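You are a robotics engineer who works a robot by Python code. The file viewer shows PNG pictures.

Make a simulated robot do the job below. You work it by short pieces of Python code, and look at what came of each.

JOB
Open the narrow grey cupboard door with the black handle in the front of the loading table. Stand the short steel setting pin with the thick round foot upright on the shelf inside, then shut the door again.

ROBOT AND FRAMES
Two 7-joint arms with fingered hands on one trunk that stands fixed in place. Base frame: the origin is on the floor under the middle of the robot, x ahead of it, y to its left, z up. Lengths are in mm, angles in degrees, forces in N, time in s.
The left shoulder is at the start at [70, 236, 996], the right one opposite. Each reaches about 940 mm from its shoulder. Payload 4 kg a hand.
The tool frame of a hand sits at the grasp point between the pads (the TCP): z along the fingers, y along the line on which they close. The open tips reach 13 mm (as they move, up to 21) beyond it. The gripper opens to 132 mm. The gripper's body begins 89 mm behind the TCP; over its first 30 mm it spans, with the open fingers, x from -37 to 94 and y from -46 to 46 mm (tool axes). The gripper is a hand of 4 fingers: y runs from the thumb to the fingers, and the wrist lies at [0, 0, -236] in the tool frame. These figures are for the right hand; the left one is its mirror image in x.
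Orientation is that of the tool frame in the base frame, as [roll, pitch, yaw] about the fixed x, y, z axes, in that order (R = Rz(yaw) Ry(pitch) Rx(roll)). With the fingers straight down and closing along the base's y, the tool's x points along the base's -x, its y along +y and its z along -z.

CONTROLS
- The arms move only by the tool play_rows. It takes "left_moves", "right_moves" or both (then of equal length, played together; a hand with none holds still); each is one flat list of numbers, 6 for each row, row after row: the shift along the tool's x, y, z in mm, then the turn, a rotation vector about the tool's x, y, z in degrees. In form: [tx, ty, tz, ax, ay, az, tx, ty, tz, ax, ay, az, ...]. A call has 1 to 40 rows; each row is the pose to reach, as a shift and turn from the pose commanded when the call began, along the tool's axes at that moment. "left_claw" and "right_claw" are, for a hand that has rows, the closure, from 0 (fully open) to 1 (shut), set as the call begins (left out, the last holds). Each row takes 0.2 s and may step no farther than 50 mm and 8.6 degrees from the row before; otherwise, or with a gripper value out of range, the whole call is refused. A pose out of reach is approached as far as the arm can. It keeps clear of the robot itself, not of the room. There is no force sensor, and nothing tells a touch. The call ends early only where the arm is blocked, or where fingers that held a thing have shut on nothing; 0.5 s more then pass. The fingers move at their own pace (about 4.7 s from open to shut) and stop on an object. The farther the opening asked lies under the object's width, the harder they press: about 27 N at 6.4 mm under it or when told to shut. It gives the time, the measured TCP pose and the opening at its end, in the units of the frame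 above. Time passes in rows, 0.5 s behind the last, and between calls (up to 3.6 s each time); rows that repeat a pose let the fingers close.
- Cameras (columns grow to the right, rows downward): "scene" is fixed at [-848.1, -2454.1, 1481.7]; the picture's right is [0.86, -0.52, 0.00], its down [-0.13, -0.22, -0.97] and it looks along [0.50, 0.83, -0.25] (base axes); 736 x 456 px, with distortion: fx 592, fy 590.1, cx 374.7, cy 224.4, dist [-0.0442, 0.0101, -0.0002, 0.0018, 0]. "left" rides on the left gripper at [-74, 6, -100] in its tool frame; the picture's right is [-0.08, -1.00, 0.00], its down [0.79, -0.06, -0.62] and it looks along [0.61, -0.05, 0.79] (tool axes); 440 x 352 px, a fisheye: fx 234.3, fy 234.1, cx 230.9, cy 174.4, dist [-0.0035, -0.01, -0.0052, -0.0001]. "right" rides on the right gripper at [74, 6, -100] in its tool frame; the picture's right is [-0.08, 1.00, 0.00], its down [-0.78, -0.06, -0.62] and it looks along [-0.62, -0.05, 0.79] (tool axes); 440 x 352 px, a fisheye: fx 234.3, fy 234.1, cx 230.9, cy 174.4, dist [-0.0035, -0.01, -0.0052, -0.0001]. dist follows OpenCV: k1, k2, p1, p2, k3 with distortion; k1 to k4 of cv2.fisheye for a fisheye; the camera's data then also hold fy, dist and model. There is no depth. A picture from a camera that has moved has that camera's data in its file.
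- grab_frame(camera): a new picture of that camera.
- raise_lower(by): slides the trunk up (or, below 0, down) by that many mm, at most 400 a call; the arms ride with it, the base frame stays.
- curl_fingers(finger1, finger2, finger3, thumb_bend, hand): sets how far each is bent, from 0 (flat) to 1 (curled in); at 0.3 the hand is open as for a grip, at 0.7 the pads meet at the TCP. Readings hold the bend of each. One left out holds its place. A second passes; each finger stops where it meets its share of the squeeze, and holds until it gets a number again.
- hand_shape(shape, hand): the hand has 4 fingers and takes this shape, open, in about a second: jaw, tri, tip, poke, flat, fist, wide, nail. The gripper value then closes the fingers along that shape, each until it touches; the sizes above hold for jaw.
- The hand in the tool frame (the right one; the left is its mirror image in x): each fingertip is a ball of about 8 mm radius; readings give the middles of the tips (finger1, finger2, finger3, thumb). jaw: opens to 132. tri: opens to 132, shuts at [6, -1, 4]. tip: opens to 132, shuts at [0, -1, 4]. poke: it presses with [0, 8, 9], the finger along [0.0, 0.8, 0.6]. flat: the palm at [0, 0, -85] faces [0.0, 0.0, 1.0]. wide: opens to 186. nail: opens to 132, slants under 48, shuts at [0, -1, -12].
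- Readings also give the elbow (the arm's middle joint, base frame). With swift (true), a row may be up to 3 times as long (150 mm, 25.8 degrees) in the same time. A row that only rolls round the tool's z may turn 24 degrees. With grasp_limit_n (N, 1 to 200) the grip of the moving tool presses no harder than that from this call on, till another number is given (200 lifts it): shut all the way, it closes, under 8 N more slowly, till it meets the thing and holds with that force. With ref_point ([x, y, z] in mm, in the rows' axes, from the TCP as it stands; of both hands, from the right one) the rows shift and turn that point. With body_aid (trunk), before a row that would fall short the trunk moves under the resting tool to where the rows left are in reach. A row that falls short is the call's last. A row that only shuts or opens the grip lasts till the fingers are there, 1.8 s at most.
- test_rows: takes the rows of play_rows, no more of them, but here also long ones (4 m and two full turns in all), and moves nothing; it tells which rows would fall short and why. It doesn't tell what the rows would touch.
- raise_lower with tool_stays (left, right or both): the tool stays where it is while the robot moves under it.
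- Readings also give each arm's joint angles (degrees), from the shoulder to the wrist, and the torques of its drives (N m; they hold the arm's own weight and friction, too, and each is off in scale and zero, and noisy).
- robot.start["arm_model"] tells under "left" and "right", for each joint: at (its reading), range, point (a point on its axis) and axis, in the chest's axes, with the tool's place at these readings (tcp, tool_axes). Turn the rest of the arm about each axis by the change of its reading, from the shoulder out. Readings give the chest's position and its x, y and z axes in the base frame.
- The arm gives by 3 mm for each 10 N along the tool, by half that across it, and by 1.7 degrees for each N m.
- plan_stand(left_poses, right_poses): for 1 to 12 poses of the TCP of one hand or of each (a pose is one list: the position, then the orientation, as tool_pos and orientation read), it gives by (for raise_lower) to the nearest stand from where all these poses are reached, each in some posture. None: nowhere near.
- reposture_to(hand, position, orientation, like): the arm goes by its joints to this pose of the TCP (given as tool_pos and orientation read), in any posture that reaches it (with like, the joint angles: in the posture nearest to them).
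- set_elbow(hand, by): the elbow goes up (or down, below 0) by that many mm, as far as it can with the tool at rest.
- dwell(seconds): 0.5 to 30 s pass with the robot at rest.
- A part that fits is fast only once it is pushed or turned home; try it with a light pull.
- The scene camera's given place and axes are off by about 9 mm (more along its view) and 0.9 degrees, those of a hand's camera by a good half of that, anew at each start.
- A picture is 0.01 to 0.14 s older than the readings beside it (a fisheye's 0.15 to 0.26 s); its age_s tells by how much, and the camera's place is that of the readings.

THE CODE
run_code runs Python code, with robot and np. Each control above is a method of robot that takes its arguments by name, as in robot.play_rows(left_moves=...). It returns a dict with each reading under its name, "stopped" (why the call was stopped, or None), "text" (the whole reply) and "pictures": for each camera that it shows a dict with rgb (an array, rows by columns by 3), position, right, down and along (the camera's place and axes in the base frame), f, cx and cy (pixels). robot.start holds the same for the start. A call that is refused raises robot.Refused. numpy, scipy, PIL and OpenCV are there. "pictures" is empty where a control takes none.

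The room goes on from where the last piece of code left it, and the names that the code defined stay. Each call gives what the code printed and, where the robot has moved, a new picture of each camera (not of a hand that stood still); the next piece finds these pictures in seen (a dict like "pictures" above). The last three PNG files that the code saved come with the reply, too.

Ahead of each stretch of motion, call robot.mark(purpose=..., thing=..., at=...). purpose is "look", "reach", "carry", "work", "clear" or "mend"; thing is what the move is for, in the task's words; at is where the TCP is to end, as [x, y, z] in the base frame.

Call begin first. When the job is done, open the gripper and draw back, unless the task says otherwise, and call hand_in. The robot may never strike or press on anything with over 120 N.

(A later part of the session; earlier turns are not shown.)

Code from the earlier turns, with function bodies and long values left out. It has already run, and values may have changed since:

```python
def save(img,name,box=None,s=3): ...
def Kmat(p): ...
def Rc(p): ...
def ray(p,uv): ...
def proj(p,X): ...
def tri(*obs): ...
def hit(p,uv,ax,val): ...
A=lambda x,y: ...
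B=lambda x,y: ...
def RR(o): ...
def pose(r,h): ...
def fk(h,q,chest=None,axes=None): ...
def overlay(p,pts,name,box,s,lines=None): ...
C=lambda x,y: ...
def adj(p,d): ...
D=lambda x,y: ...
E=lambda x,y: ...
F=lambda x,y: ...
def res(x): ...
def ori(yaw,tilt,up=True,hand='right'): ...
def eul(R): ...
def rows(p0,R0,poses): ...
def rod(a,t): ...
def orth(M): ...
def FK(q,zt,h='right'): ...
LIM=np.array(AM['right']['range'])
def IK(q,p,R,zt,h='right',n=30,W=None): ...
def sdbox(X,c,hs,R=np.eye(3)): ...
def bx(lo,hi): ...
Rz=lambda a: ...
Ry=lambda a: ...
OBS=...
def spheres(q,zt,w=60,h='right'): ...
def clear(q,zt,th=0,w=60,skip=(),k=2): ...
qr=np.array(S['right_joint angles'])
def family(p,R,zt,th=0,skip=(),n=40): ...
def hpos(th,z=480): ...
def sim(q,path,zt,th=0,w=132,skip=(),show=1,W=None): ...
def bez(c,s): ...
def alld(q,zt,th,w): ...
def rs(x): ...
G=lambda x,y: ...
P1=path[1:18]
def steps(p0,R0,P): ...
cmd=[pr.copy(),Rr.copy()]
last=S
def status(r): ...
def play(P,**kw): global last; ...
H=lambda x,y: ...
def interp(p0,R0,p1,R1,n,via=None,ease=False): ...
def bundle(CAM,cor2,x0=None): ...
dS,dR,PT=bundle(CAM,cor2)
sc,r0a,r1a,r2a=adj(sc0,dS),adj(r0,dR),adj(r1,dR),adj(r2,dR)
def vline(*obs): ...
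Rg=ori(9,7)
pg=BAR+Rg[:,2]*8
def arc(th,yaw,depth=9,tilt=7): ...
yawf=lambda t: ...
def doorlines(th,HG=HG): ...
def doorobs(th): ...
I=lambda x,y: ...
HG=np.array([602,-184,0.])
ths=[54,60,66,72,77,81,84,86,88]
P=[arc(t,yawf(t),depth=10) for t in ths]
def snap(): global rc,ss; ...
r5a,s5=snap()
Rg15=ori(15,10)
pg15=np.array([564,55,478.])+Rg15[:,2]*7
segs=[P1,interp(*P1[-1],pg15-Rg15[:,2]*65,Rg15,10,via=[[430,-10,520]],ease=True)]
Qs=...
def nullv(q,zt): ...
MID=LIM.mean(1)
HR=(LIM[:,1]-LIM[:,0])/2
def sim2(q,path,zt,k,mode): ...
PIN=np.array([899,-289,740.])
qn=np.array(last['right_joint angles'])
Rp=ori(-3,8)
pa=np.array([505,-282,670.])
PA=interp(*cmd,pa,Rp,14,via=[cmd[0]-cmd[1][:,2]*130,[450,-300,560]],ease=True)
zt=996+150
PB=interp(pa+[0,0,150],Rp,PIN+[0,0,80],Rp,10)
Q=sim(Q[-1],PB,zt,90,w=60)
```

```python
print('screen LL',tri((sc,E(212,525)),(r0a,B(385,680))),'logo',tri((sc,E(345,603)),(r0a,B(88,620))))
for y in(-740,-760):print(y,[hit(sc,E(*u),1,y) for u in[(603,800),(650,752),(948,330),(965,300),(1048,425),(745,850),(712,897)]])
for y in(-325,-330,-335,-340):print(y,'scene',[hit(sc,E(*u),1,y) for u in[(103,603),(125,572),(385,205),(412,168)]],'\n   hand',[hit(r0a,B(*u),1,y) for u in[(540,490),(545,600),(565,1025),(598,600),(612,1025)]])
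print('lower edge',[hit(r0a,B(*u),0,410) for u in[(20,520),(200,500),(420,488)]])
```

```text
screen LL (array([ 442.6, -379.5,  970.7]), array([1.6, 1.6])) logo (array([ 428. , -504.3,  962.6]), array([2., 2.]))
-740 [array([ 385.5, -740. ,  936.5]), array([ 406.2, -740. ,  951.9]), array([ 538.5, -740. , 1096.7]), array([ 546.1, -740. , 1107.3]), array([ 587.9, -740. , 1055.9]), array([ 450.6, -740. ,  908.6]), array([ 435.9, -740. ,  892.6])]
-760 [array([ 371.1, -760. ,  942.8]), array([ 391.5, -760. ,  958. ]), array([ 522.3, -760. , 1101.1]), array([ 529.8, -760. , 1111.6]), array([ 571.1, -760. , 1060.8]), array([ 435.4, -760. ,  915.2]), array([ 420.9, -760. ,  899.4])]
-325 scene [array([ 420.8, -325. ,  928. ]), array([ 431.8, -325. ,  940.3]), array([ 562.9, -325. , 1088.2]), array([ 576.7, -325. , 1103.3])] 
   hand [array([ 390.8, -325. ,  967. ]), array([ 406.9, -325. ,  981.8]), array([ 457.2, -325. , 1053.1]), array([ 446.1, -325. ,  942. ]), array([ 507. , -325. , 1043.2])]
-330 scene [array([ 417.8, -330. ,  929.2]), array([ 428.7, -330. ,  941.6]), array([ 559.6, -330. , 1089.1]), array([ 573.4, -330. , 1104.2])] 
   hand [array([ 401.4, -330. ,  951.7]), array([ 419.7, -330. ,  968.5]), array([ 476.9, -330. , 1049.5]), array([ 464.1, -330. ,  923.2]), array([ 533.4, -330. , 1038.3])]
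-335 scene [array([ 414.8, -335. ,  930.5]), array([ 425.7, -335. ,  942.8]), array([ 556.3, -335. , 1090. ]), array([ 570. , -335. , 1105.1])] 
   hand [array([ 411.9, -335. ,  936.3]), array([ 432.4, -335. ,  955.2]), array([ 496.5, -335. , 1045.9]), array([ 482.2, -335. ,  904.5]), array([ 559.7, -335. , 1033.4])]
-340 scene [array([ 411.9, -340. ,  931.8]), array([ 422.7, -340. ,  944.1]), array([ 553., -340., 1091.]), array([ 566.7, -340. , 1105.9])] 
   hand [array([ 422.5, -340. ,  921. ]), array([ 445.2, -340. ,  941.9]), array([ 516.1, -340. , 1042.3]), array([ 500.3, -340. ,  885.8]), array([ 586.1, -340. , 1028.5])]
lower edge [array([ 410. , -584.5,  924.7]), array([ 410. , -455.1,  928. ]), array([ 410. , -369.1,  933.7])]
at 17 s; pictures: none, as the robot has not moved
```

```python
Rcn=Ry(-47.6);OBS['console']=(np.array([410,-525,930])+Rcn@np.array([118,0,-42]),np.array([120,190,44.]),Rcn)
OBS['cab']=bx([575,-565,0],[1270,-191,742]);OBS['apron']=bx([584,-188,772],[1250,750,882])
for yaw,tilt,up,ya in[(-3,8,150,-282),(-8,8,150,-272),(-8,5,130,-272),(-8,3,120,-272),(-8,3,100,-272),(-8,0,100,-272)]:
    Rp=ori(yaw,tilt);pa=np.array([510,ya,818.-up]);Ra=ori(0,tilt)
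    PA=interp(*cmd,pa,Ra,14,via=[cmd[0]-cmd[1][:,2]*150,[450,-305,560]],ease=True)
    Q=sim(qn,PA,996,show=0);zt=996+up
    PB=interp(pa+[0,0,up],Ra,PIN+[0,0,78],Rp,10,via=[[720,-264,818]])
    Q2=sim(Q[-1],PB,zt,show=0)
    print(yaw,tilt,up,Q[-1].round(),min(clear(q,996,90,28)[0] for q in Q[4:]));print('   ',[clear(q,zt,90,min(60,28+5*i))[0] for i,q in enumerate(Q2)])
```

```text
-3 8 150 [-28.  38. -19. 128.  32. -17. 110.] (35, 'handle', 'thumb')
    [(27, 'console', 'fing'), (22, 'console', 'palm'), (28, 'apron', 'thumb'), (26, 'apron', 'thumb'), (25, 'apron', 'thumb'), (25, 'apron', 'thumb'), (18, 'console', 'fore'), (9, 'console', 'fore'), (2, 'console', 'fore'), (0, 'console', 'fore')]
-8 8 150 [-27.  37. -20. 128.  32. -17. 108.] (32, 'door', 'thumb')
    [(30, 'console', 'fing'), (29, 'console', 'palm'), (22, 'apron', 'thumb'), (21, 'apron', 'thumb'), (20, 'apron', 'thumb'), (21, 'apron', 'thumb'), (22, 'apron', 'thumb'), (24, 'apron', 'thumb'), (24, 'console', 'fore'), (20, 'apron', 'fore')]
-8 5 130 [-28.  36. -19. 129.  32. -15. 107.] (32, 'door', 'thumb')
    [(30, 'console', 'fing'), (32, 'console', 'palm'), (22, 'apron', 'thumb'), (21, 'apron', 'thumb'), (20, 'apron', 'thumb'), (21, 'apron', 'thumb'), (22, 'apron', 'thumb'), (24, 'apron', 'thumb'), (26, 'apron', 'wrist'), (18, 'apron', 'fore')]
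-8 3 120 [-28.  36. -19. 130.  33. -14. 107.] (32, 'door', 'thumb')
    [(31, 'console', 'fing'), (34, 'apron', 'thumb'), (22, 'apron', 'thumb'), (21, 'apron', 'thumb'), (20, 'apron', 'thumb'), (21, 'apron', 'thumb'), (22, 'apron', 'thumb'), (24, 'apron', 'thumb'), (26, 'apron', 'wrist'), (17, 'apron', 'fore')]
-8 3 100 [-28.  37. -18. 133.  33. -17. 106.] (32, 'door', 'thumb')
    [(31, 'console', 'fing'), (34, 'apron', 'thumb'), (22, 'apron', 'thumb'), (21, 'apron', 'thumb'), (20, 'apron', 'thumb'), (21, 'apron', 'thumb'), (22, 'apron', 'thumb'), (24, 'apron', 'thumb'), (26, 'apron', 'wrist'), (19, 'apron', 'fore')]
-8 0 100 [-28.  35. -18. 131.  33. -12. 106.] (32, 'door', 'thumb')
    [(32, 'console', 'fing'), (34, 'apron', 'thumb'), (22, 'apron', 'thumb'), (21, 'apron', 'thumb'), (20, 'apron', 'thumb'), (21, 'apron', 'thumb'), (22, 'apron', 'thumb'), (24, 'apron', 'thumb'), (24, 'cab', 'fore'), (16, 'apron', 'fore')]
at 17 s; pictures: none, as the robot has not moved
```

```python
robot.mark(purpose='clear',thing='black handle of the cupboard door',at=[357,-260,492])
r=play([(cmd[0].copy(),cmd[1])],right_claw=0.78)
up=130;Ra=ori(0,5);pa=np.array([510,-274,818.-up])
PA=interp(*cmd,pa,Ra,14,via=[cmd[0]-cmd[1][:,2]*150,[450,-305,560]],ease=True)
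for p,R in PA[:5]: print(R.T@(np.array([362,-222,480])-p))
print(robot.test_rows(right_moves=rows(*cmd,PA))['text'])
```

```text
None t 19.8 pos [362.3, -205.3, 479.7] ori [178.9, -83.0, 71.5] w 29.5 
 q [-2.9, 57.9, -49.1, 84.4, -12.3, 52.8, 110.4] el [82.0, -516.7, 788.8] 
 tq [5.37, 12.17, 5.75, 4.3, 0.65, 0.83, -0.01] chest [2.2, -1.9, 996.0] left [545.7, 121.5, 1056.7] 
 tips [[23.3, 22.6, 4.4], [0.2, 23.1, 5.0], [-23.3, 22.2, 5.8], [0.4, -24.0, 3.1]] [0.62, 0.61, 0.61, 0.61]
 err [-2.8 -0.   0.9] [-0.  -0.1 -0.2]
[-1.2  2.   1.4]
[-3.1 -3.1 21.2]
[ -7.2 -13.8  38.5]
[-14.5 -30.1  49.6]
[-25.6 -49.8  51.6]
every row is in reach
right fingertips at the last pose, as now bent (base frame): [[516.0, -296.0, 712.0], [514.0, -297.0, 689.0], [513.0, -296.0, 666.0], [512.0, -250.0, 689.0]]
at 20 s; pictures: scene, right
```

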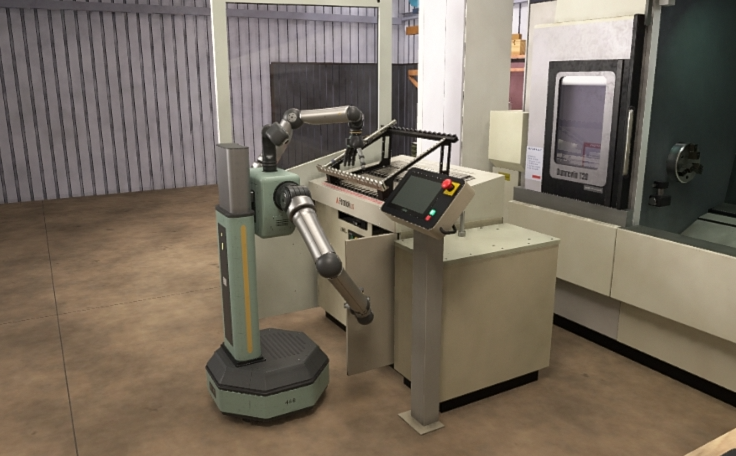

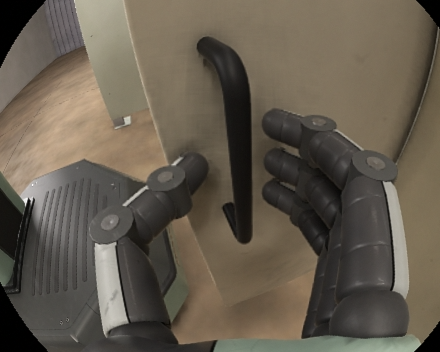

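```python
r6a,s6=snap()
overlay(rc,{},'a.png',None,3,doorlines(87,HG));overlay(ss,{},'b.png',(290,190,430,400),6,doorlines(87,HG))
for s_ in(s5,s6): print(np.asarray(s_['rgb'],float)[355:372,342:354].mean((0,2)))
for t in(84,86,88,90):print(t,proj(s6,HG+Rz(t)@(np.array([600,87,130])-HG)),proj(s6,HG+Rz(t)@(np.array([613,87,130])-HG)))
print(pose(last,'right'),rc['position'],r5a['position'])
```

```text
[102.2 100.5  99.7  98.7  98.3  98.5  89.8  73.9  65.2  65.1  65.3  65.2]
[101.4 100.3  99.4  99.5  94.7  79.   69.7  67.3  66.5  66.7  67.   66.7]
84 [[346.3 368.5]] [[345.3 367.4]]
86 [[347.1 369.4]] [[346.  368.2]]
88 [[347.9 370.2]] [[346.7 369.1]]
90 [[348.8 371. ]] [[347.5 369.9]]
(array([ 362.3, -205.3,  479.7]), array([[ 0. ,  0.9,  0.3],
       [ 0.1, -0.3,  0.9],
       [ 1. ,  0. , -0.1]])) [ 335.2 -291.6  566.3] [ 338.5 -292.8  567.5]
at 20 s; pictures: a.png, b.png
```

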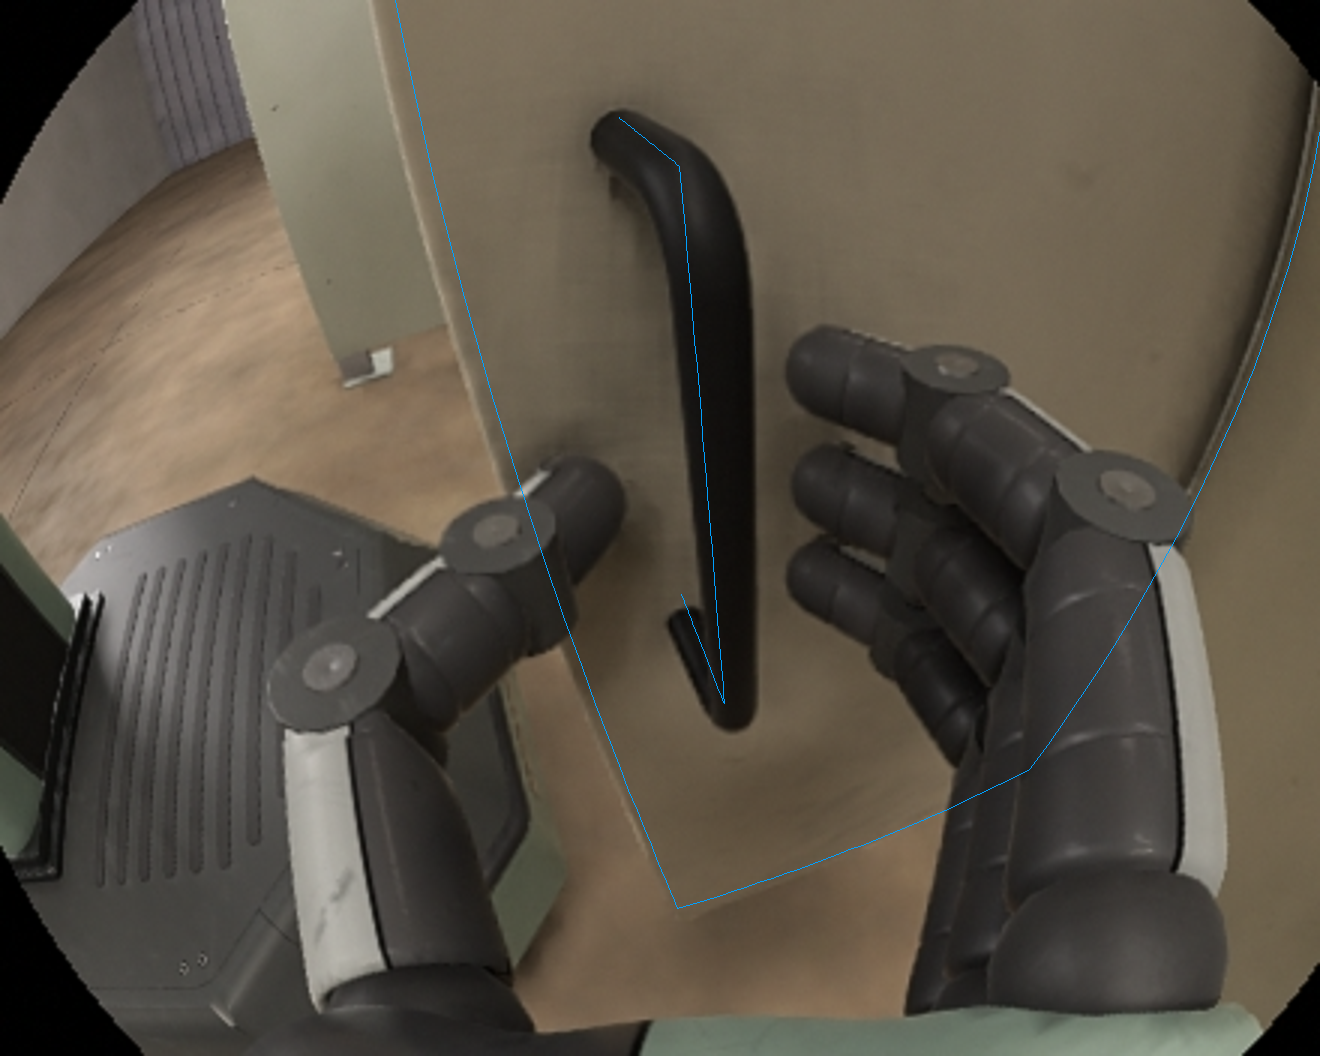

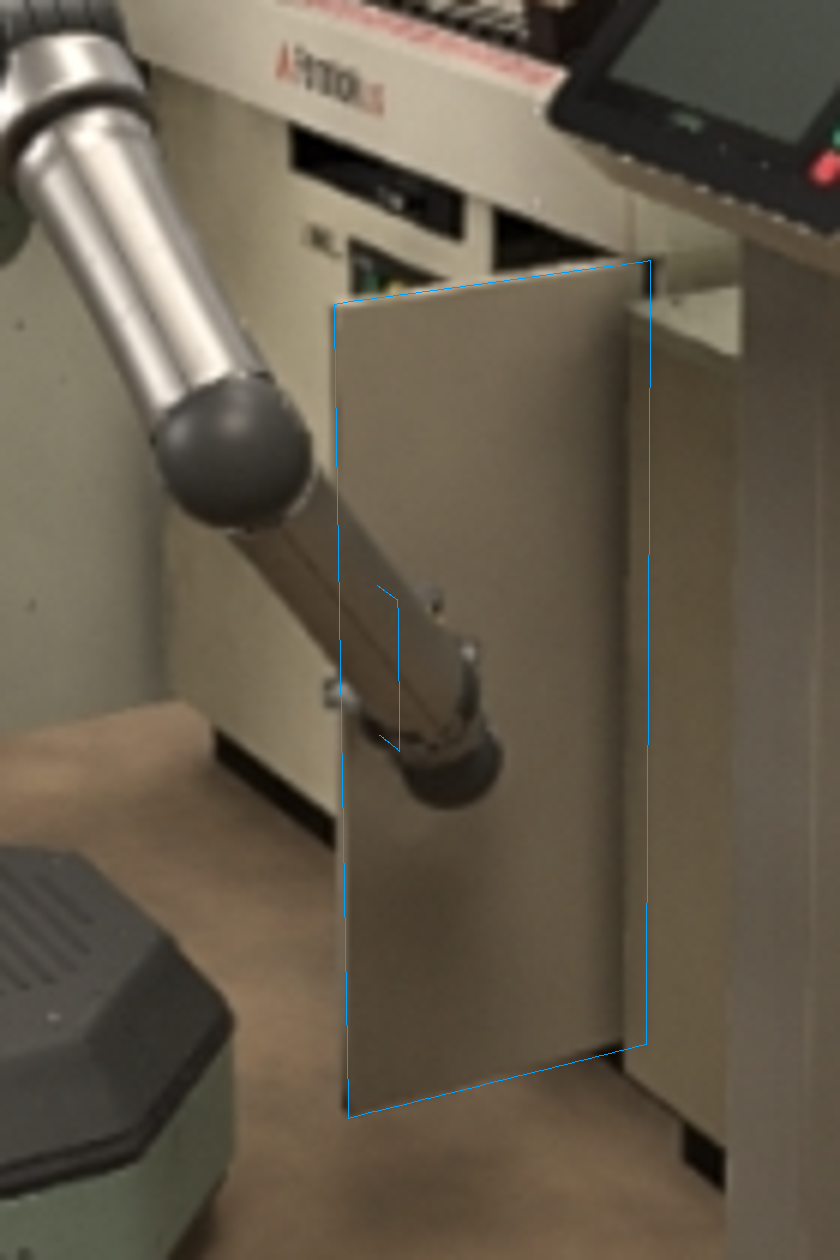

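```python
for z,zt in((400,900),(510,996),(620,996)):
  for y in(-25,-5):
    print(z,zt,y)
    for q0 in([5,-14,-20,70,20,0,80],[8,-7,-40,70,35,0,95],[12,0,-50,70,42,-10,105]):
        q,e=IK(q0,np.array([675,y,z]),ori(0,5),zt);print('  ',q.round(),FK(q,zt)[0][3].round(),clear(q,zt,86,45,k=3))
```

```text
400 900 -25
   [  6. -15. -17.  59.  21.  18.  86.] [ 138. -136.  573.] [(45, 'frontL', 'thumb'), (49, 'chest', 'up'), (54, 'door', 'fore')]
   [ 11.  -8. -35.  56.  37.  12. 102.] [ 161. -169.  570.] [(41, 'door', 'fore'), (45, 'frontL', 'thumb'), (63, 'chest', 'up')]
   [ 15.  -4. -47.  53.  45.   5. 113.] [ 181. -187.  573.] [(30, 'door', 'fore'), (45, 'frontL', 'thumb'), (60, 'handle', 'fore')]
400 900 -5
   [  8. -17. -18.  56.  22.  19.  85.] [ 144. -124.  578.] [(25, 'frontL', 'thumb'), (44, 'chest', 'up'), (67, 'door', 'fore')]
   [ 12. -11. -35.  53.  38.  13. 102.] [ 167. -153.  576.] [(25, 'frontL', 'thumb'), (54, 'door', 'fore'), (55, 'chest', 'up')]
   [ 16.  -7. -48.  49.  46.   7. 113.] [ 186. -168.  578.] [(25, 'frontL', 'thumb'), (43, 'door', 'fore'), (60, 'chest', 'up')]
510 996 -25
   [  5. -15. -18.  63.  21.  15.  85.] [ 131. -137.  667.] [(3, 'chest', 'up'), (46, 'frontL', 'thumb'), (55, 'door', 'fore')]
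   [ 10.  -7. -36.  60.  37.   9. 101.] [ 155. -175.  664.] [(27, 'chest', 'up'), (41, 'door', 'fore'), (46, 'frontL', 'thumb')]
   [ 14.  -3. -48.  58.  45.   3. 111.] [ 177. -195.  667.] [(29, 'door', 'fore'), (40, 'chest', 'up'), (46, 'frontL', 'thumb')]
510 996 -5
   [  6. -17. -19.  60.  23.  17.  84.] [ 137. -125.  672.] [(-4, 'chest', 'up'), (26, 'frontL', 'thumb'), (68, 'door', 'fore')]
   [ 11. -10. -36.  57.  38.  10. 100.] [ 161. -159.  669.] [(17, 'chest', 'up'), (26, 'frontL', 'thumb'), (54, 'door', 'fore')]
   [ 15.  -6. -48.  54.  46.   4. 111.] [ 182. -177.  671.] [(26, 'frontL', 'thumb'), (28, 'chest', 'up'), (40, 'door', 'fore')]
620 996 -25
   [  1. -14. -22.  86.  23.  -2.  77.] [ 104. -137.  663.] [(5, 'chest', 'up'), (46, 'apron', 'cam'), (46, 'frontL', 'thumb')]
   [  7.  -3. -38.  85.  38.  -8.  91.] [ 140. -198.  657.] [(37, 'door', 'fore'), (43, 'chest', 'up'), (46, 'apron', 'cam')]
   [ 13.   4. -50.  83.  47. -14.  99.] [ 171. -232.  663.] [(17, 'door', 'fore'), (46, 'apron', 'cam'), (46, 'frontL', 'thumb')]
620 996 -5
   [  1. -16. -23.  84.  25.  -1.  76.] [ 107. -125.  668.] [(-2, 'chest', 'up'), (26, 'frontL', 'thumb'), (46, 'apron', 'cam')]
   [  8.  -5. -39.  82.  39.  -7.  90.] [ 144. -183.  660.] [(26, 'frontL', 'thumb'), (33, 'chest', 'up'), (46, 'apron', 'cam')]
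   [ 14.   1. -50.  81.  48. -13.  98.] [ 175. -215.  665.] [(26, 'frontL', 'thumb'), (29, 'door', 'fore'), (46, 'apron', 'cam')]
at 20 s; pictures: none, as the robot has not moved
```

```python
robot.mark(purpose='reach',thing='short steel setting pin',at=[899,-289,818])
r=play(PA)
print(clear(np.array(r['right_joint angles']),996+up,87,30,k=4))
r7a,s7=snap();save(rc['rgb'],'a.png',None,3)
```

```text
None t 23.1 pos [508.1, -273.6, 688.2] ori [177.2, -84.9, 2.7] w 29.6 
 q [-27.4, 38.5, -21.3, 130.1, 35.5, -15.7, 107.4] el [-34.6, -444.9, 733.1] 
 tq [1.96, 5.91, 4.54, 8.79, 0.49, 1.03, 0.06] chest [1.6, 0.0, 996.5] left [545.4, 121.7, 1056.4] 
 tips [[23.3, 22.6, 4.4], [0.2, 23.1, 5.0], [-23.3, 22.2, 5.8], [0.4, -24.0, 3.1]] [0.62, 0.61, 0.61, 0.61]
 err [-1.9  0.4  0.2] [-0.2  0.1 -0.1]
[(22, 'console', 'fing'), (63, 'door', 'thumb'), (75, 'cab', 'fing'), (83, 'apron', 'thumb')]
at 23 s; pictures: scene, right, a.png
```

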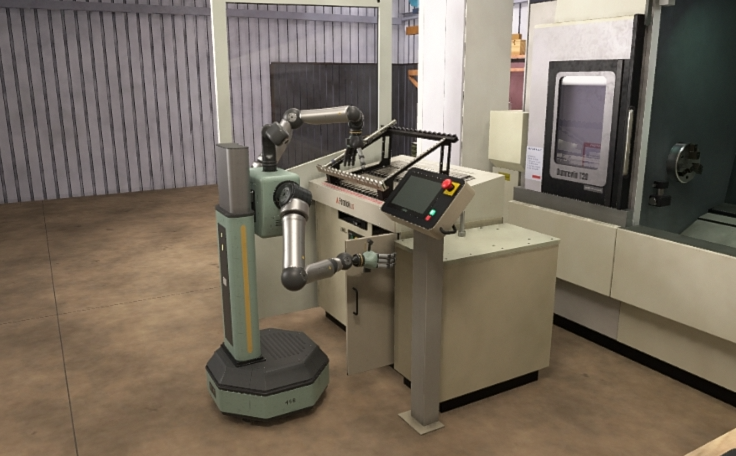

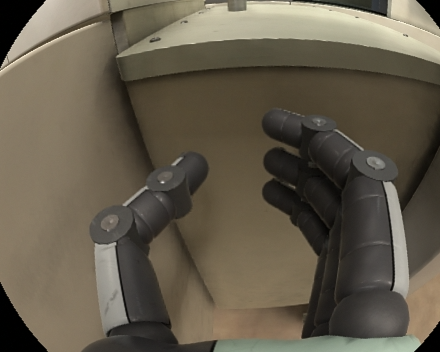

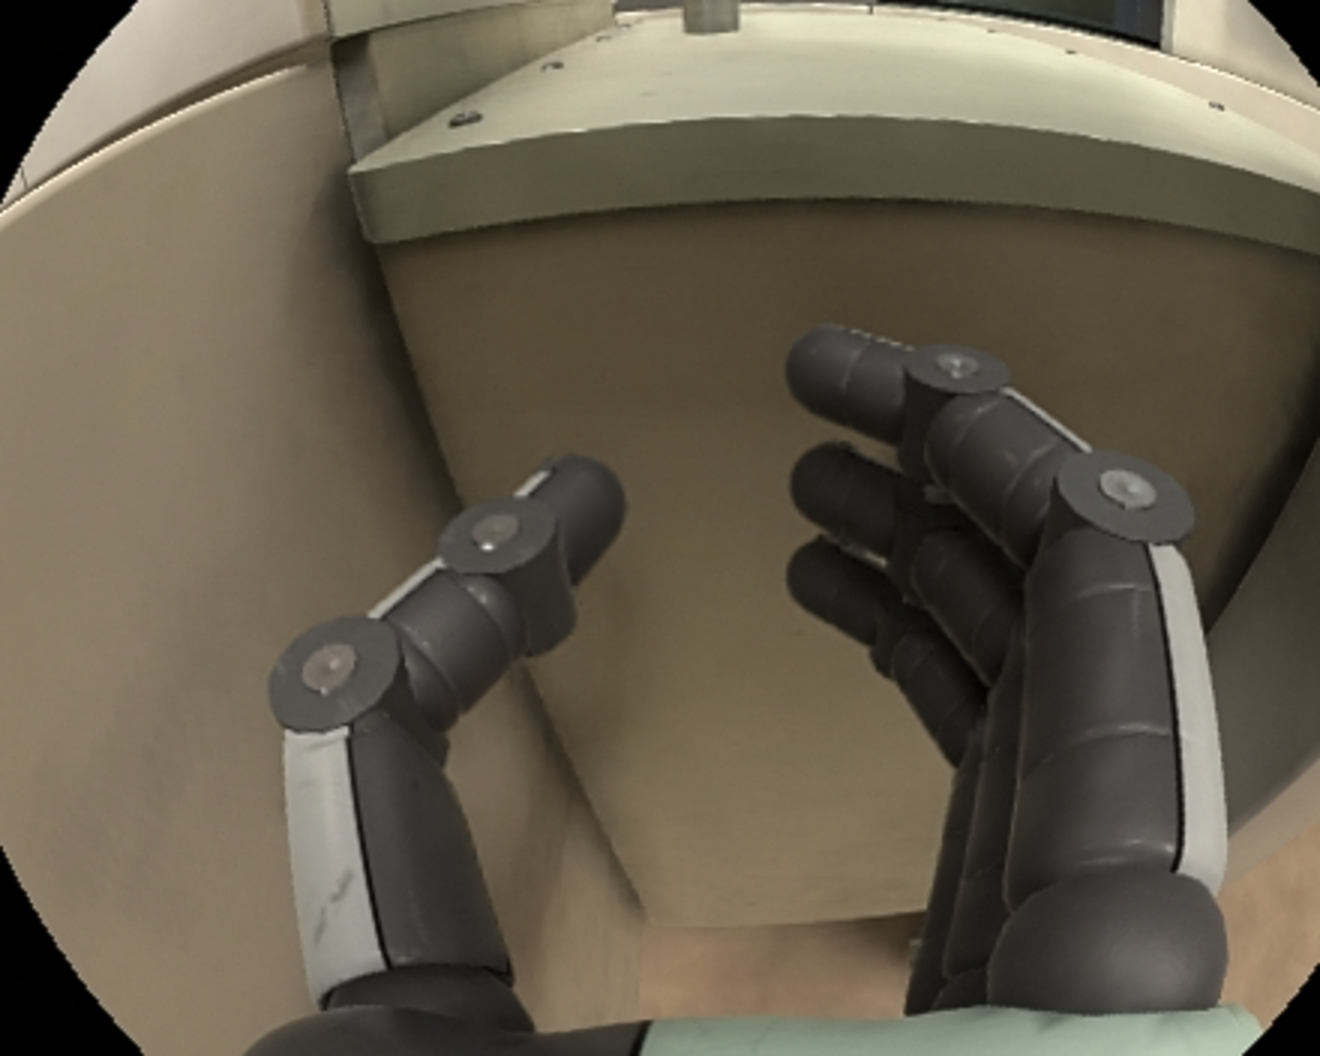

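```python
r=robot.raise_lower(by=130);last=r;status(r);cmd[0]=cmd[0]+[0,0,130]
r8a,s8=snap();save(rc['rgb'],'a.png',None,3)
zt=r['chest position'][2];qn=np.array(r['right_joint angles'])
for yaw in(-6,-8):
    Rp=ori(yaw,5)
    PB=interp(*cmd,PIN+[0,0,78],Rp,10,via=[[720,-266,818]])
    Q2=sim(qn,PB,zt,show=0);print([clear(q,zt,87,min(55,28+5*i))[0] for i,q in enumerate(Q2)])
print(robot.test_rows(right_moves=rows(*cmd,PB))['text'])
```

```text
None t 25.1 pos [508.2, -275.0, 818.6] ori [177.7, -85.0, 2.2] w 29.6 
 q [-27.4, 38.4, -21.1, 130.0, 35.2, -15.6, 107.5] el [-32.8, -439.8, 864.6] 
 tq [2.34, 5.72, 4.37, 8.48, 0.66, 0.89, -0.05] chest [1.6, -1.7, 1125.1] left [547.3, 120.6, 1186.4] 
 tips [[23.3, 22.6, 4.4], [0.2, 23.1, 5.0], [-23.3, 22.2, 5.8], [0.4, -24.0, 3.1]] [0.62, 0.61, 0.61, 0.61]
[(30, 'console', 'fing'), (30, 'console', 'palm'), (24, 'apron', 'thumb'), (23, 'apron', 'thumb'), (23, 'apron', 'thumb'), (23, 'apron', 'thumb'), (25, 'apron', 'thumb'), (27, 'apron', 'thumb'), (21, 'console', 'fore'), (16, 'console', 'fore')]
[(30, 'console', 'fing'), (31, 'console', 'palm'), (24, 'apron', 'thumb'), (22, 'apron', 'thumb'), (22, 'apron', 'thumb'), (22, 'apron', 'thumb'), (23, 'apron', 'thumb'), (26, 'apron', 'thumb'), (27, 'apron', 'wrist'), (19, 'apron', 'fore')]
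every row is in reach
right fingertips at the last pose, as now bent (base frame): [[901.0, -311.0, 841.0], [899.0, -312.0, 819.0], [898.0, -311.0, 796.0], [903.0, -265.0, 819.0]]
at 25 s; pictures: scene, right, left, a.png
```

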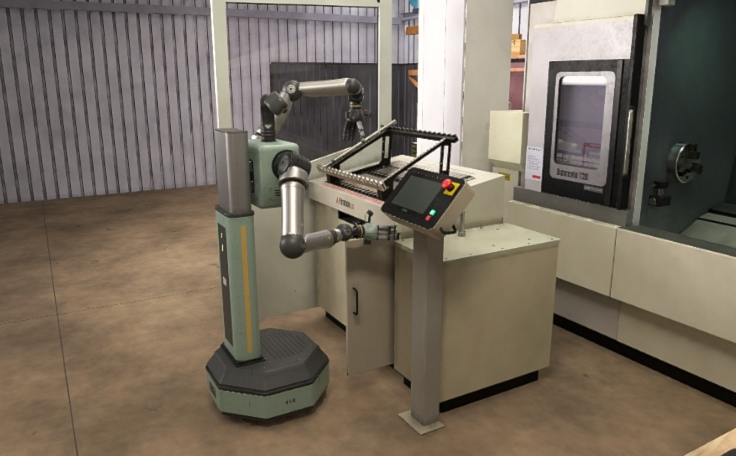

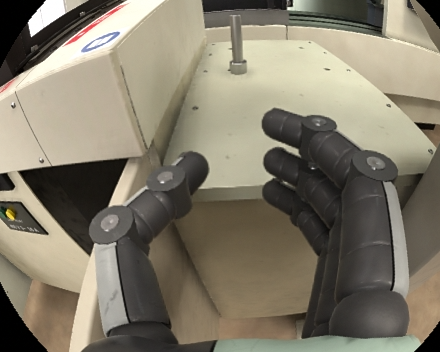

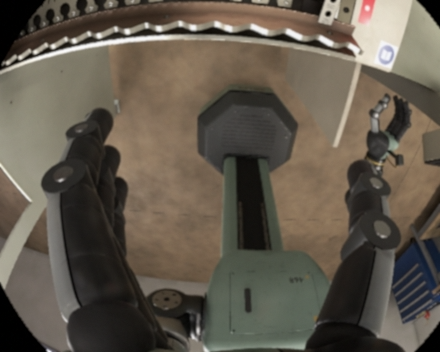

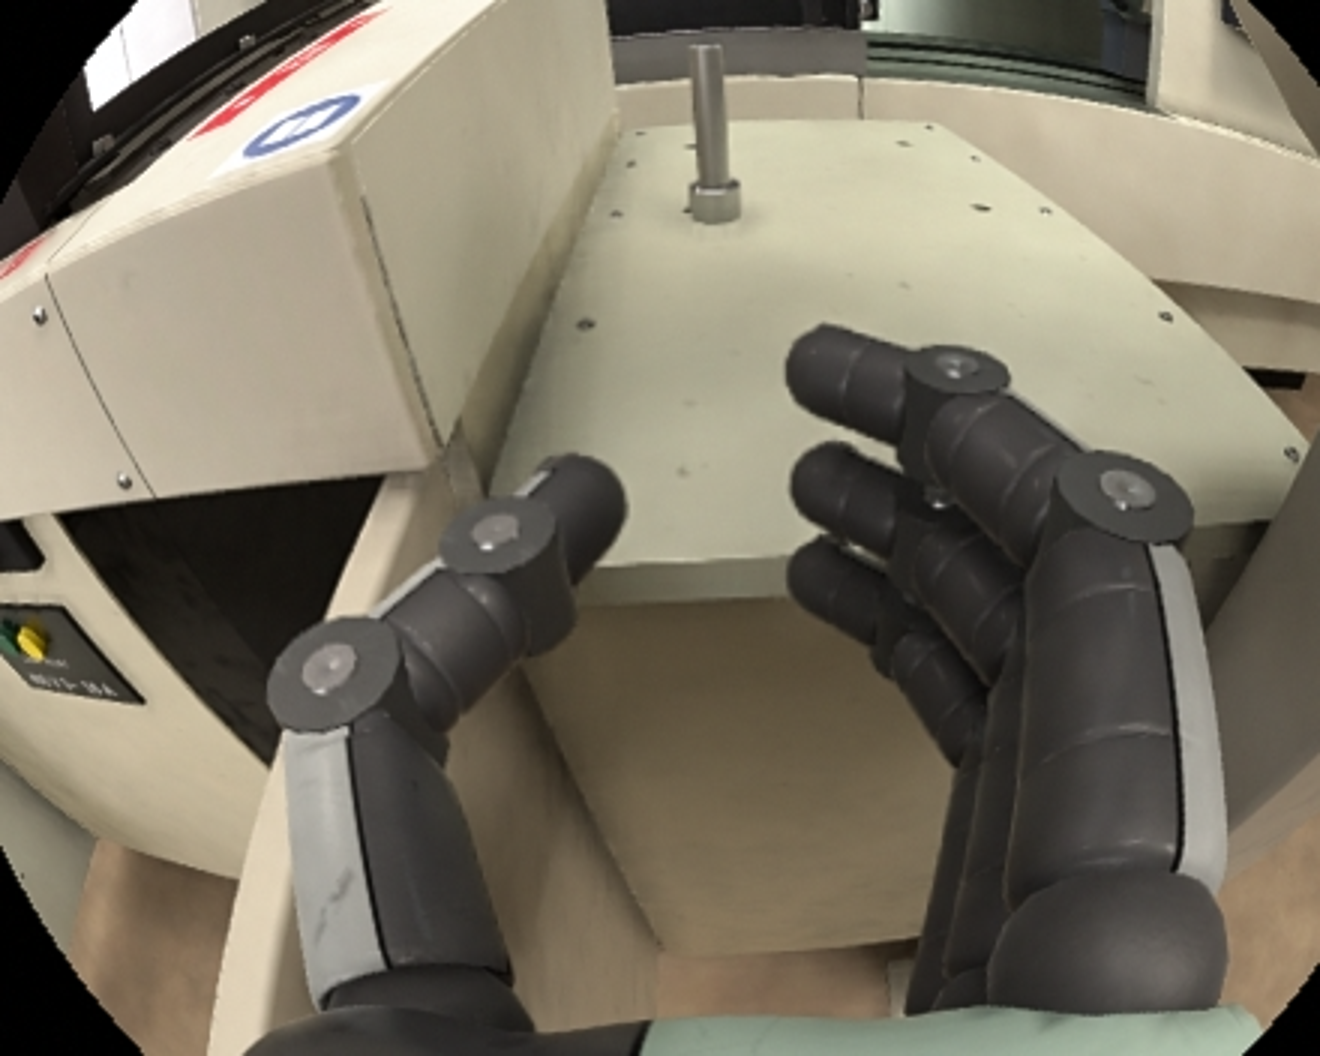

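```python
def gam(p,g=0.45):
    q=dict(p);q['rgb']=(255*(np.asarray(p['rgb'])/255.)**g).astype(np.uint8);return q
def gain(p,k=3):
    q=dict(p);q['rgb']=np.clip(np.asarray(p['rgb'],float)*k,0,255).astype(np.uint8);return q
overlay(gain(r8a,3.5),{str(z):[615,81,z] for z in range(300,800,50)},'a.png',(0,140,160,300),7)
save(r8a['rgb'],'b.png',(200,0,280,90),12)
l8=robot.grab_frame(camera='left')['pictures']['left'];overlay(l8,{},'c.png',(260,0,440,200),6,doorlines(87,HG))
print('pin top',tri((r8a,B(705,47)),(r0a,F(623,660))),'foot',tri((r8a,B(715,202)),(r0a,F(609,335)),(sc,E(920,838)),(r7a,B(711,13))))
print('table corner',tri((r8a,B(338,150)),(r0a,B(945,688))),tri((r8a,B(430,468)),(r7a,B(328,40))))
```

```text
pin top (array([ 903.7, -287.6,  864. ]), array([1.1, 1.1])) foot (array([ 896.4, -288.7,  754.9]), array([3.9, 1.8, 3.7, 5. ]))
table corner (array([ 582.2, -187.2,  878.5]), array([0., 0.])) (array([ 576.3, -190. ,  779.3]), array([2.3, 2.3]))
at 25 s; pictures: a.png, b.png, c.png
```

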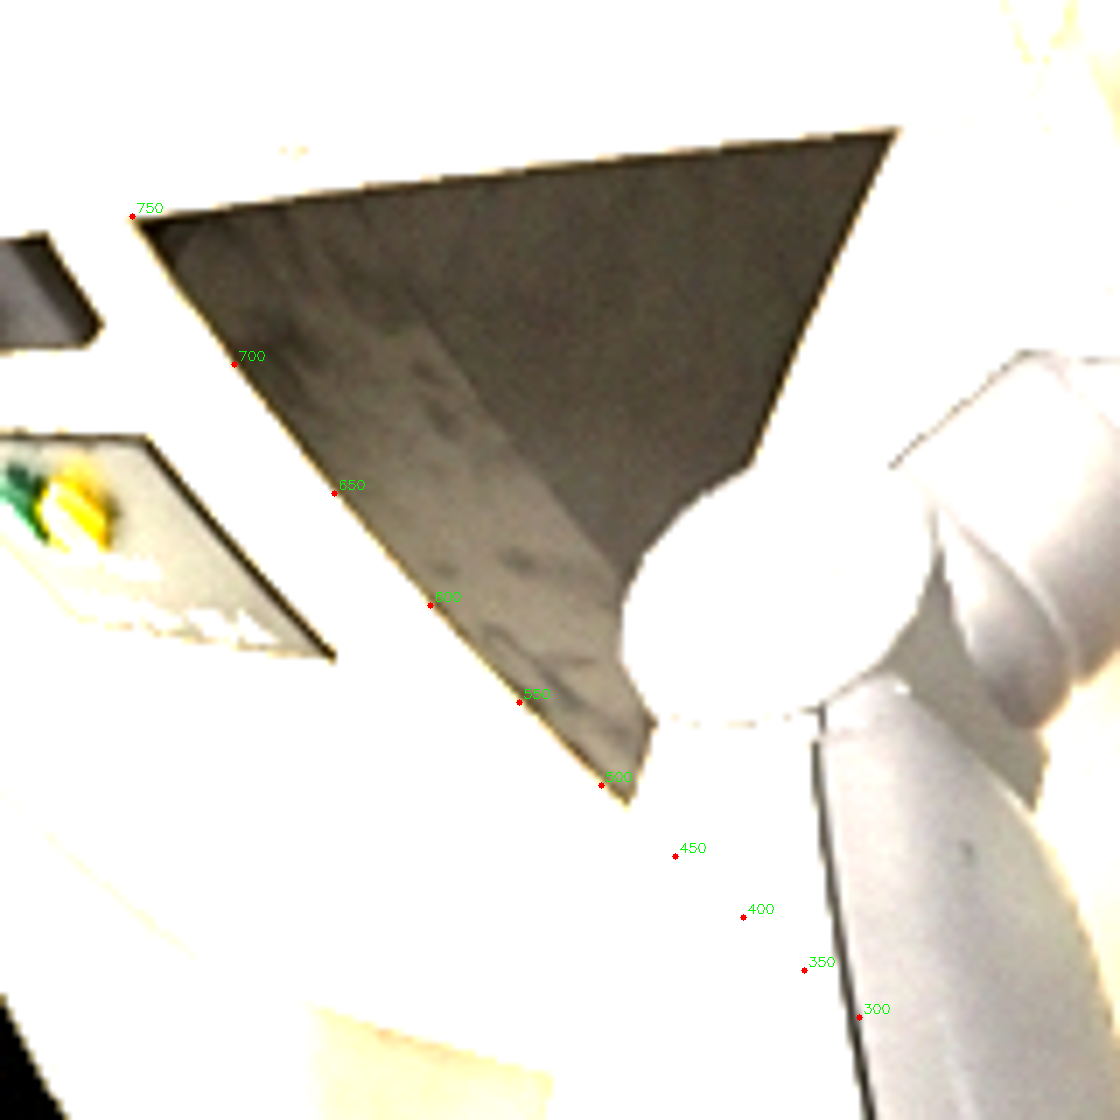

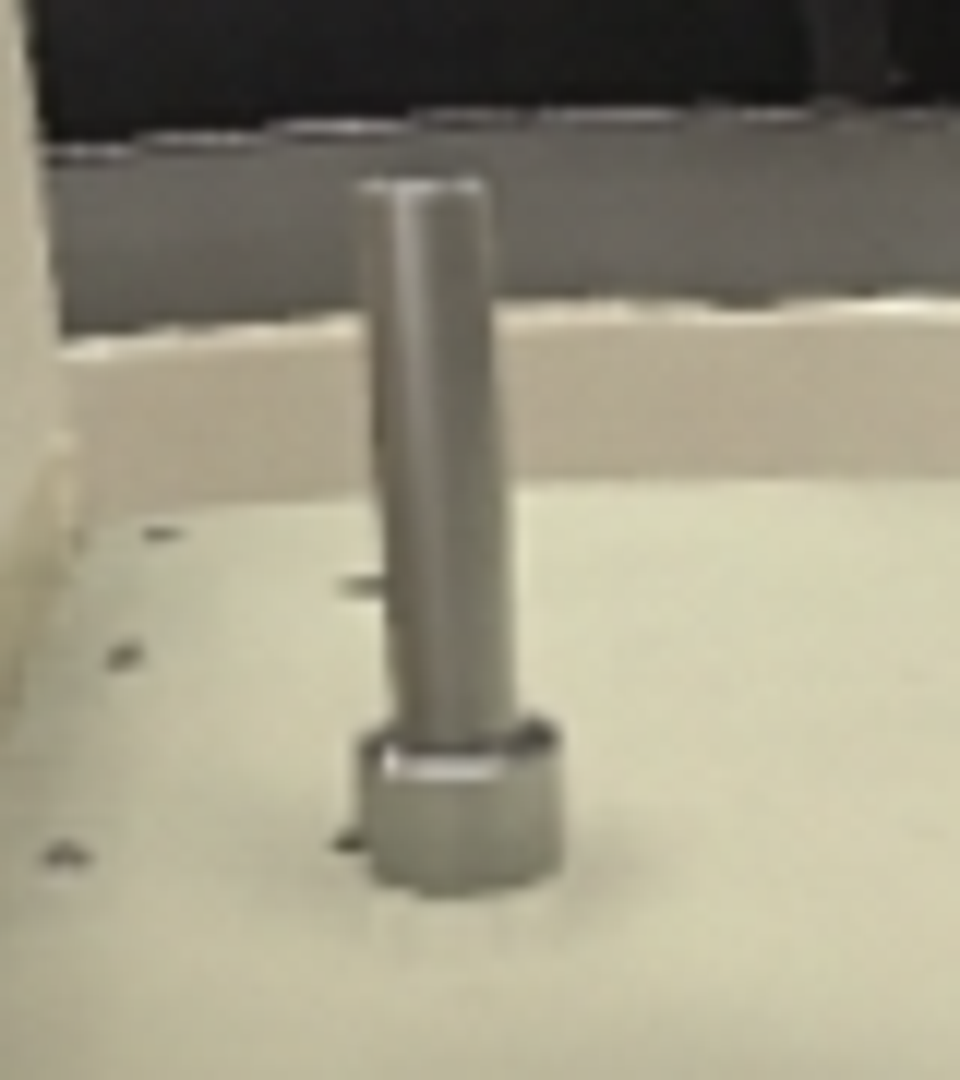

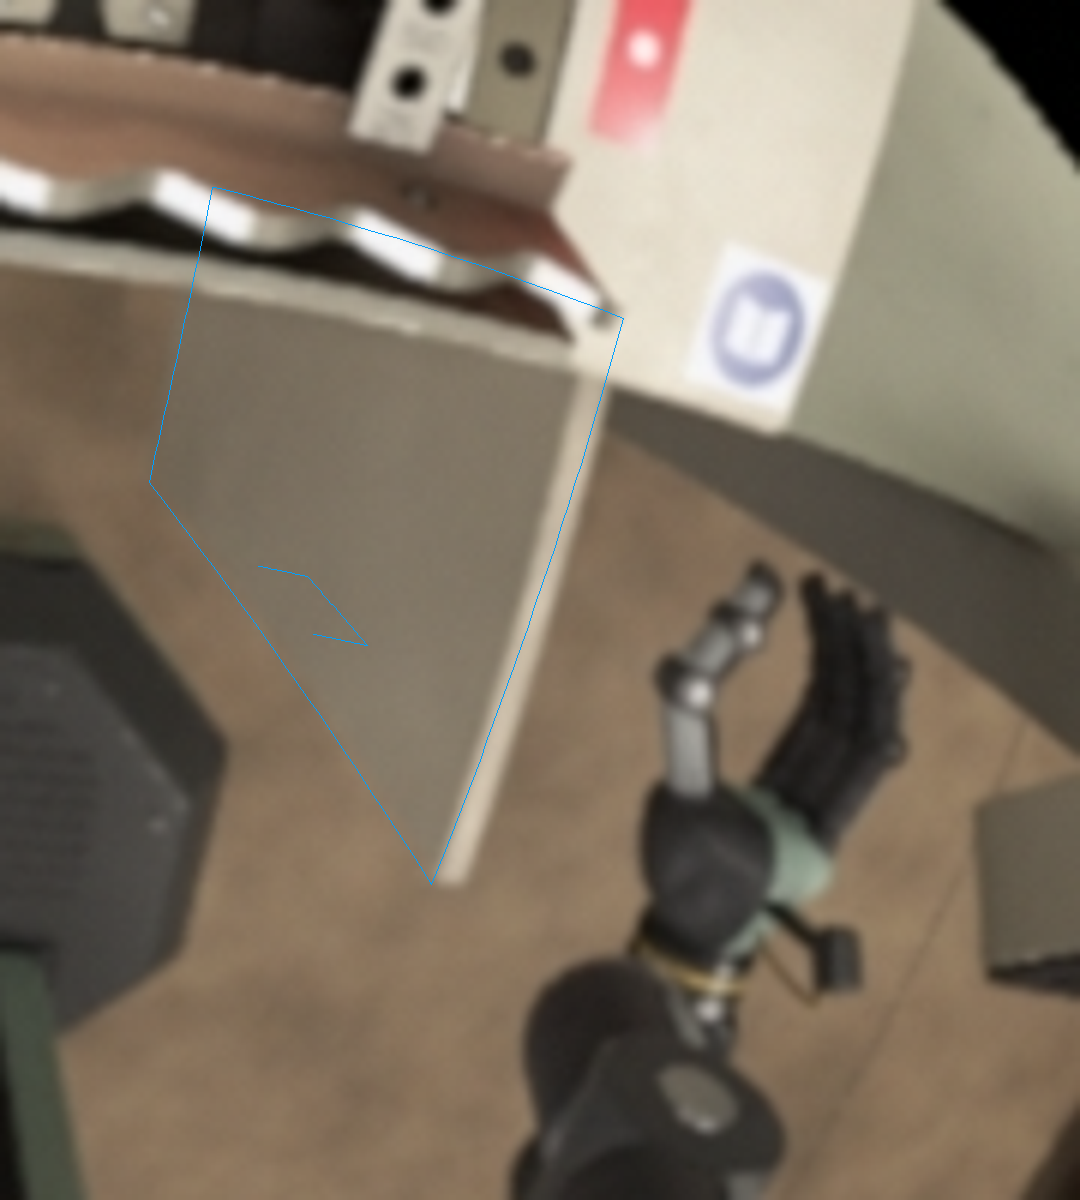

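```python
J=lambda x,y:((x+.5)/7-.5,(y+.5)/7+140-.5)
print('inner line',[hit(r8a,J(*u),1,81) for u in[(420,320),(510,440),(615,565)]])
PIN=np.array([900,-288,740.]);Rp=ori(-7,5)
ppin=PIN+[0,0,78]
PB=interp(*cmd,ppin-Rp[:,2]*65,Rp,10,via=[[690,-266,824]],ease=True);print(steps(*cmd,PB).T)
Q2=sim(qn,PB,zt,show=0);print([clear(q,zt,87,min(55,28+5*i))[0] for i,q in enumerate(Q2)])
r=play(PB,right_claw=0.6)
qn=np.array(r['right_joint angles']);print(clear(qn,zt,87,53,k=4))
r9a,s9=snap();overlay(rc,{'b':PIN,'t':PIN+[0,0,124]},'a.png',None,3)
```

```text
inner line [array([676.7,  81. , 652.7]), array([678.4,  81. , 598.7]), array([681.7,  81. , 531.3])]
[[22.9 31.1 36.7 39.9 40.9 39.9 37.  32.4 26.4 18.9]
 [ 0.4  0.6  0.7  0.8  0.9  0.9  0.8  0.7  0.6  0.4]]
[(20, 'console', 'fing'), (31, 'console', 'palm'), (31, 'apron', 'thumb'), (22, 'apron', 'thumb'), (20, 'apron', 'thumb'), (19, 'apron', 'thumb'), (20, 'apron', 'thumb'), (21, 'apron', 'thumb'), (23, 'apron', 'thumb'), (23, 'apron', 'wrist')]
None t 27.6 pos [836.3, -279.4, 824.5] ori [179.5, -85.2, -6.5] w 53.0 
 q [27.4, 17.1, -25.0, 74.3, 19.6, -17.9, 112.6] el [249.7, -325.6, 842.2] 
 tq [19.06, 2.48, 4.22, 8.44, 0.59, 0.95, 0.01] chest [3.2, 0.2, 1126.2] left [546.4, 120.2, 1187.4] 
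 tips [[22.4, 34.2, 4.8], [0.8, 34.1, 4.8], [-22.7, 33.8, 5.3], [-1.1, -36.0, 2.9]] [0.54, 0.54, 0.54, 0.54]
 err [0.6 0.7 0.8] [-0.1 -0.2  0. ]
[(21, 'apron', 'wrist'), (22, 'table', 'wrist'), (35, 'console', 'fore'), (49, 'door', 'fore')]
at 28 s; pictures: scene, right, a.png
```

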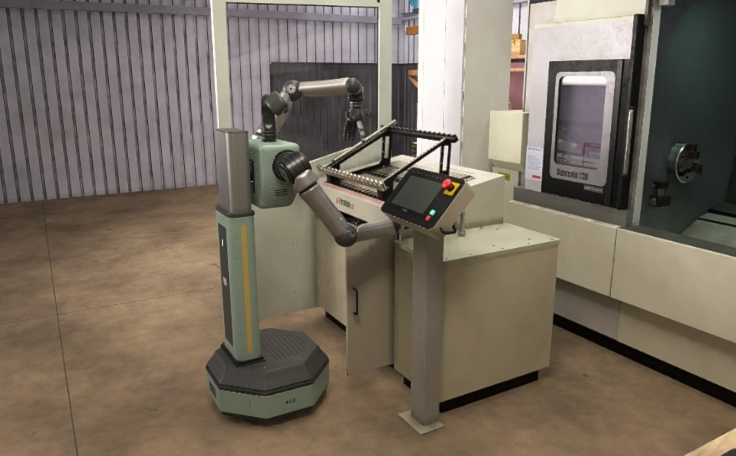

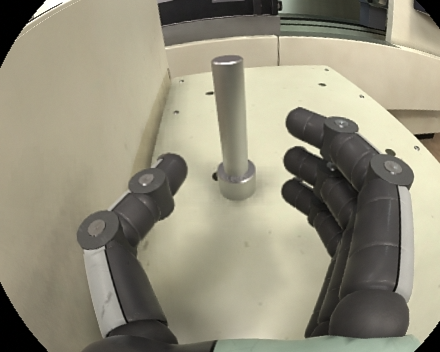

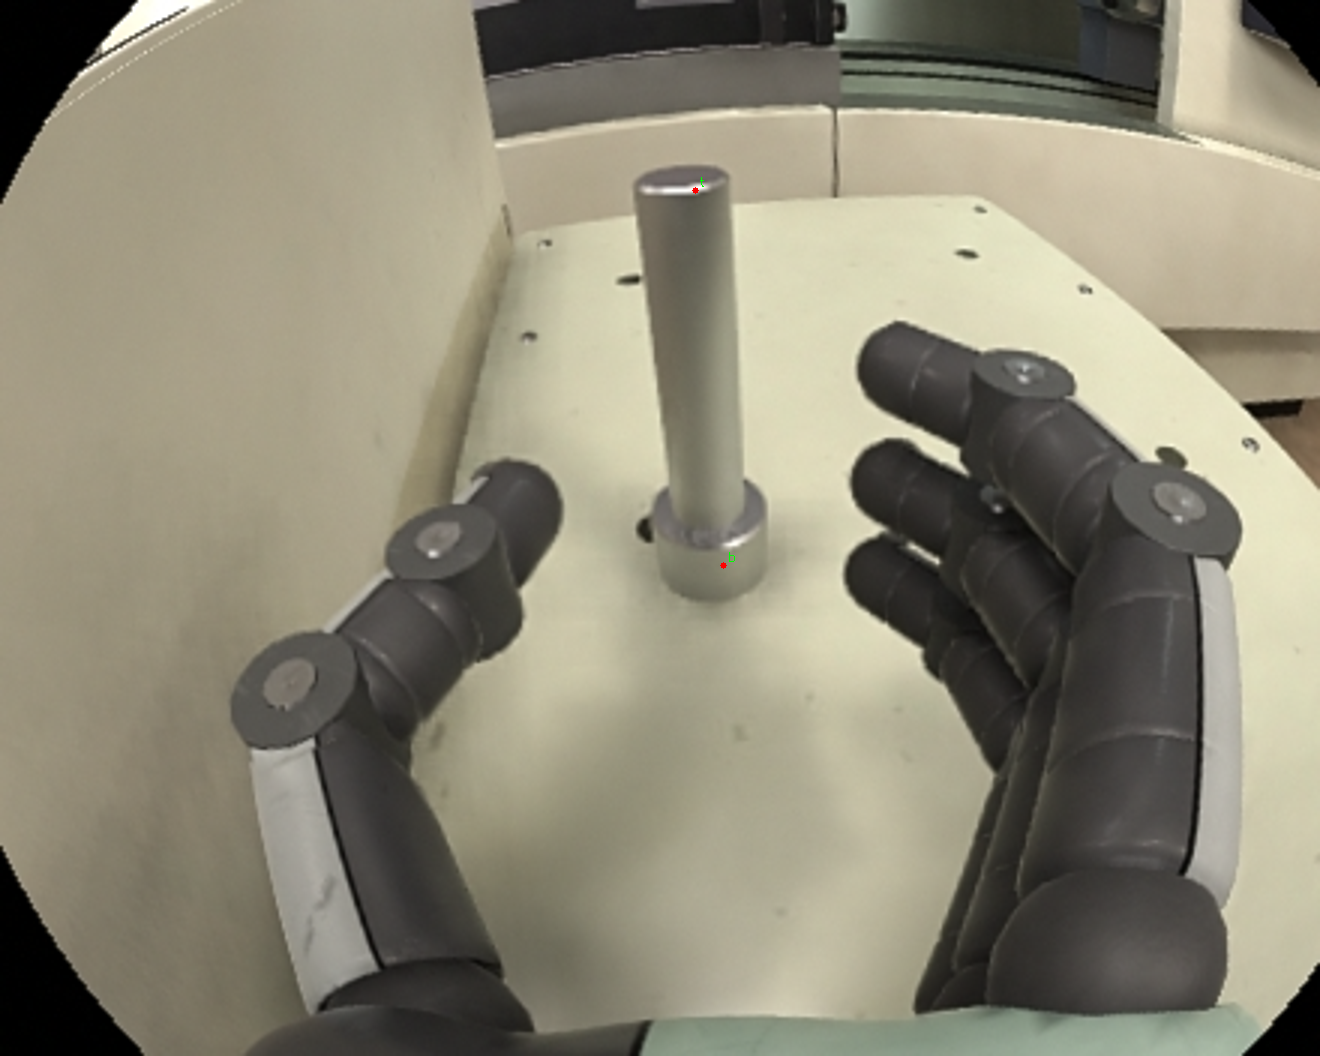

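```python
R9=last
save(r9a['rgb'],'a.png',(195,45,275,210),8)
K8=lambda x,y:((x+.5)/12+200-.5,(y+.5)/12-.5)
print('top',tri((r8a,K8(424,186)),(r9a,B(682,181))),tri((r8a,K8(424,186)),(r9a,B(682,181)),(r0a,F(623,660))))
print('foot front bottom',tri((r8a,K8(468,893)),(r9a,B(716,600))),tri((r8a,K8(468,893)),(r9a,B(716,600)),(r7a,B(712,33)),(r0a,F(606,271))))
print('foot front top',tri((r8a,K8(462,768)),(r9a,B(713,546))))
print('holes',tri((r8a,B(980,207)),(r9a,B(1171,457))),tri((r8a,B(1046,210)),(r9a,B(1250,444))),tri((r8a,B(616,214)),(r9a,B(529,337))),tri((r8a,B(904,143)),(r9a,B(966,254))))
def edges(p,row,x0,x1):
    g=np.asarray(p['rgb'],float)[row-1:row+2,x0:x1].mean((0,2));print(row,x0,g.round().astype(int).tolist())
for row in(75,100,130,155):edges(r9a,row,208,254)
for row in(22,33,46,54):edges(r8a,row,226,248)
```

```text
top (array([ 910.8, -286.6,  863.9]), array([0.5, 0.5])) (array([ 905.6, -287.2,  864.3]), array([0.3, 1.7, 1.9]))
foot front bottom (array([ 885.5, -284.5,  740. ]), array([1.1, 1.1])) (array([ 880.4, -286.8,  743.9]), array([2.4, 3.9, 4.1, 1.8]))
foot front top (array([ 887. , -285. ,  762.8]), array([1., 1.]))
holes (array([ 919.2, -490.7,  740.8]), array([0.7, 0.7])) (array([ 919.4, -549.1,  741.7]), array([0.4, 0.4])) (array([1399. , -156.9,  590.9]), array([3.5, 3.5])) (array([1143.6, -492.9,  740.3]), array([1.1, 1.1]))
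75 208 [204, 206, 208, 212, 154, 115, 105, 105, 105, 104, 102, 100, 98, 95, 93, 92, 91, 92, 91, 90, 89, 87, 89, 89, 90, 91, 94, 96, 100, 102, 107, 111, 116, 122, 128, 144, 191, 219, 214, 212, 212, 211, 211, 210, 210, 209]
100 208 [205, 206, 205, 205, 206, 208, 212, 160, 108, 101, 102, 100, 99, 97, 96, 96, 95, 94, 94, 94, 94, 96, 97, 100, 101, 103, 106, 109, 114, 119, 125, 130, 135, 141, 143, 145, 155, 181, 209, 212, 211, 210, 210, 210, 210, 209]
130 208 [204, 203, 203, 204, 205, 205, 207, 206, 207, 211, 205, 139, 111, 104, 104, 104, 104, 104, 104, 103, 103, 104, 105, 105, 108, 112, 116, 121, 126, 131, 136, 142, 145, 149, 151, 151, 151, 152, 178, 201, 211, 209, 209, 209, 210, 210]
155 208 [199, 200, 199, 200, 202, 200, 201, 201, 201, 202, 203, 205, 206, 195, 168, 128, 130, 127, 120, 116, 113, 111, 110, 109, 111, 113, 116, 120, 125, 130, 135, 141, 145, 149, 152, 154, 154, 153, 153, 166, 207, 206, 205, 204, 204, 204]
22 226 [92, 92, 92, 96, 106, 102, 109, 140, 142, 116, 98, 93, 93, 96, 107, 101, 96, 95, 95, 95, 95, 96]
33 226 [159, 159, 160, 163, 148, 90, 98, 106, 124, 122, 108, 100, 98, 98, 104, 132, 156, 164, 163, 163, 163, 163]
46 226 [193, 194, 196, 199, 199, 182, 99, 91, 99, 109, 114, 106, 105, 107, 111, 123, 163, 210, 205, 202, 203, 202]
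54 226 [196, 196, 196, 196, 198, 195, 130, 98, 92, 101, 111, 110, 109, 110, 115, 125, 152, 200, 205, 203, 202, 201]
at 28 s; pictures: a.png
```

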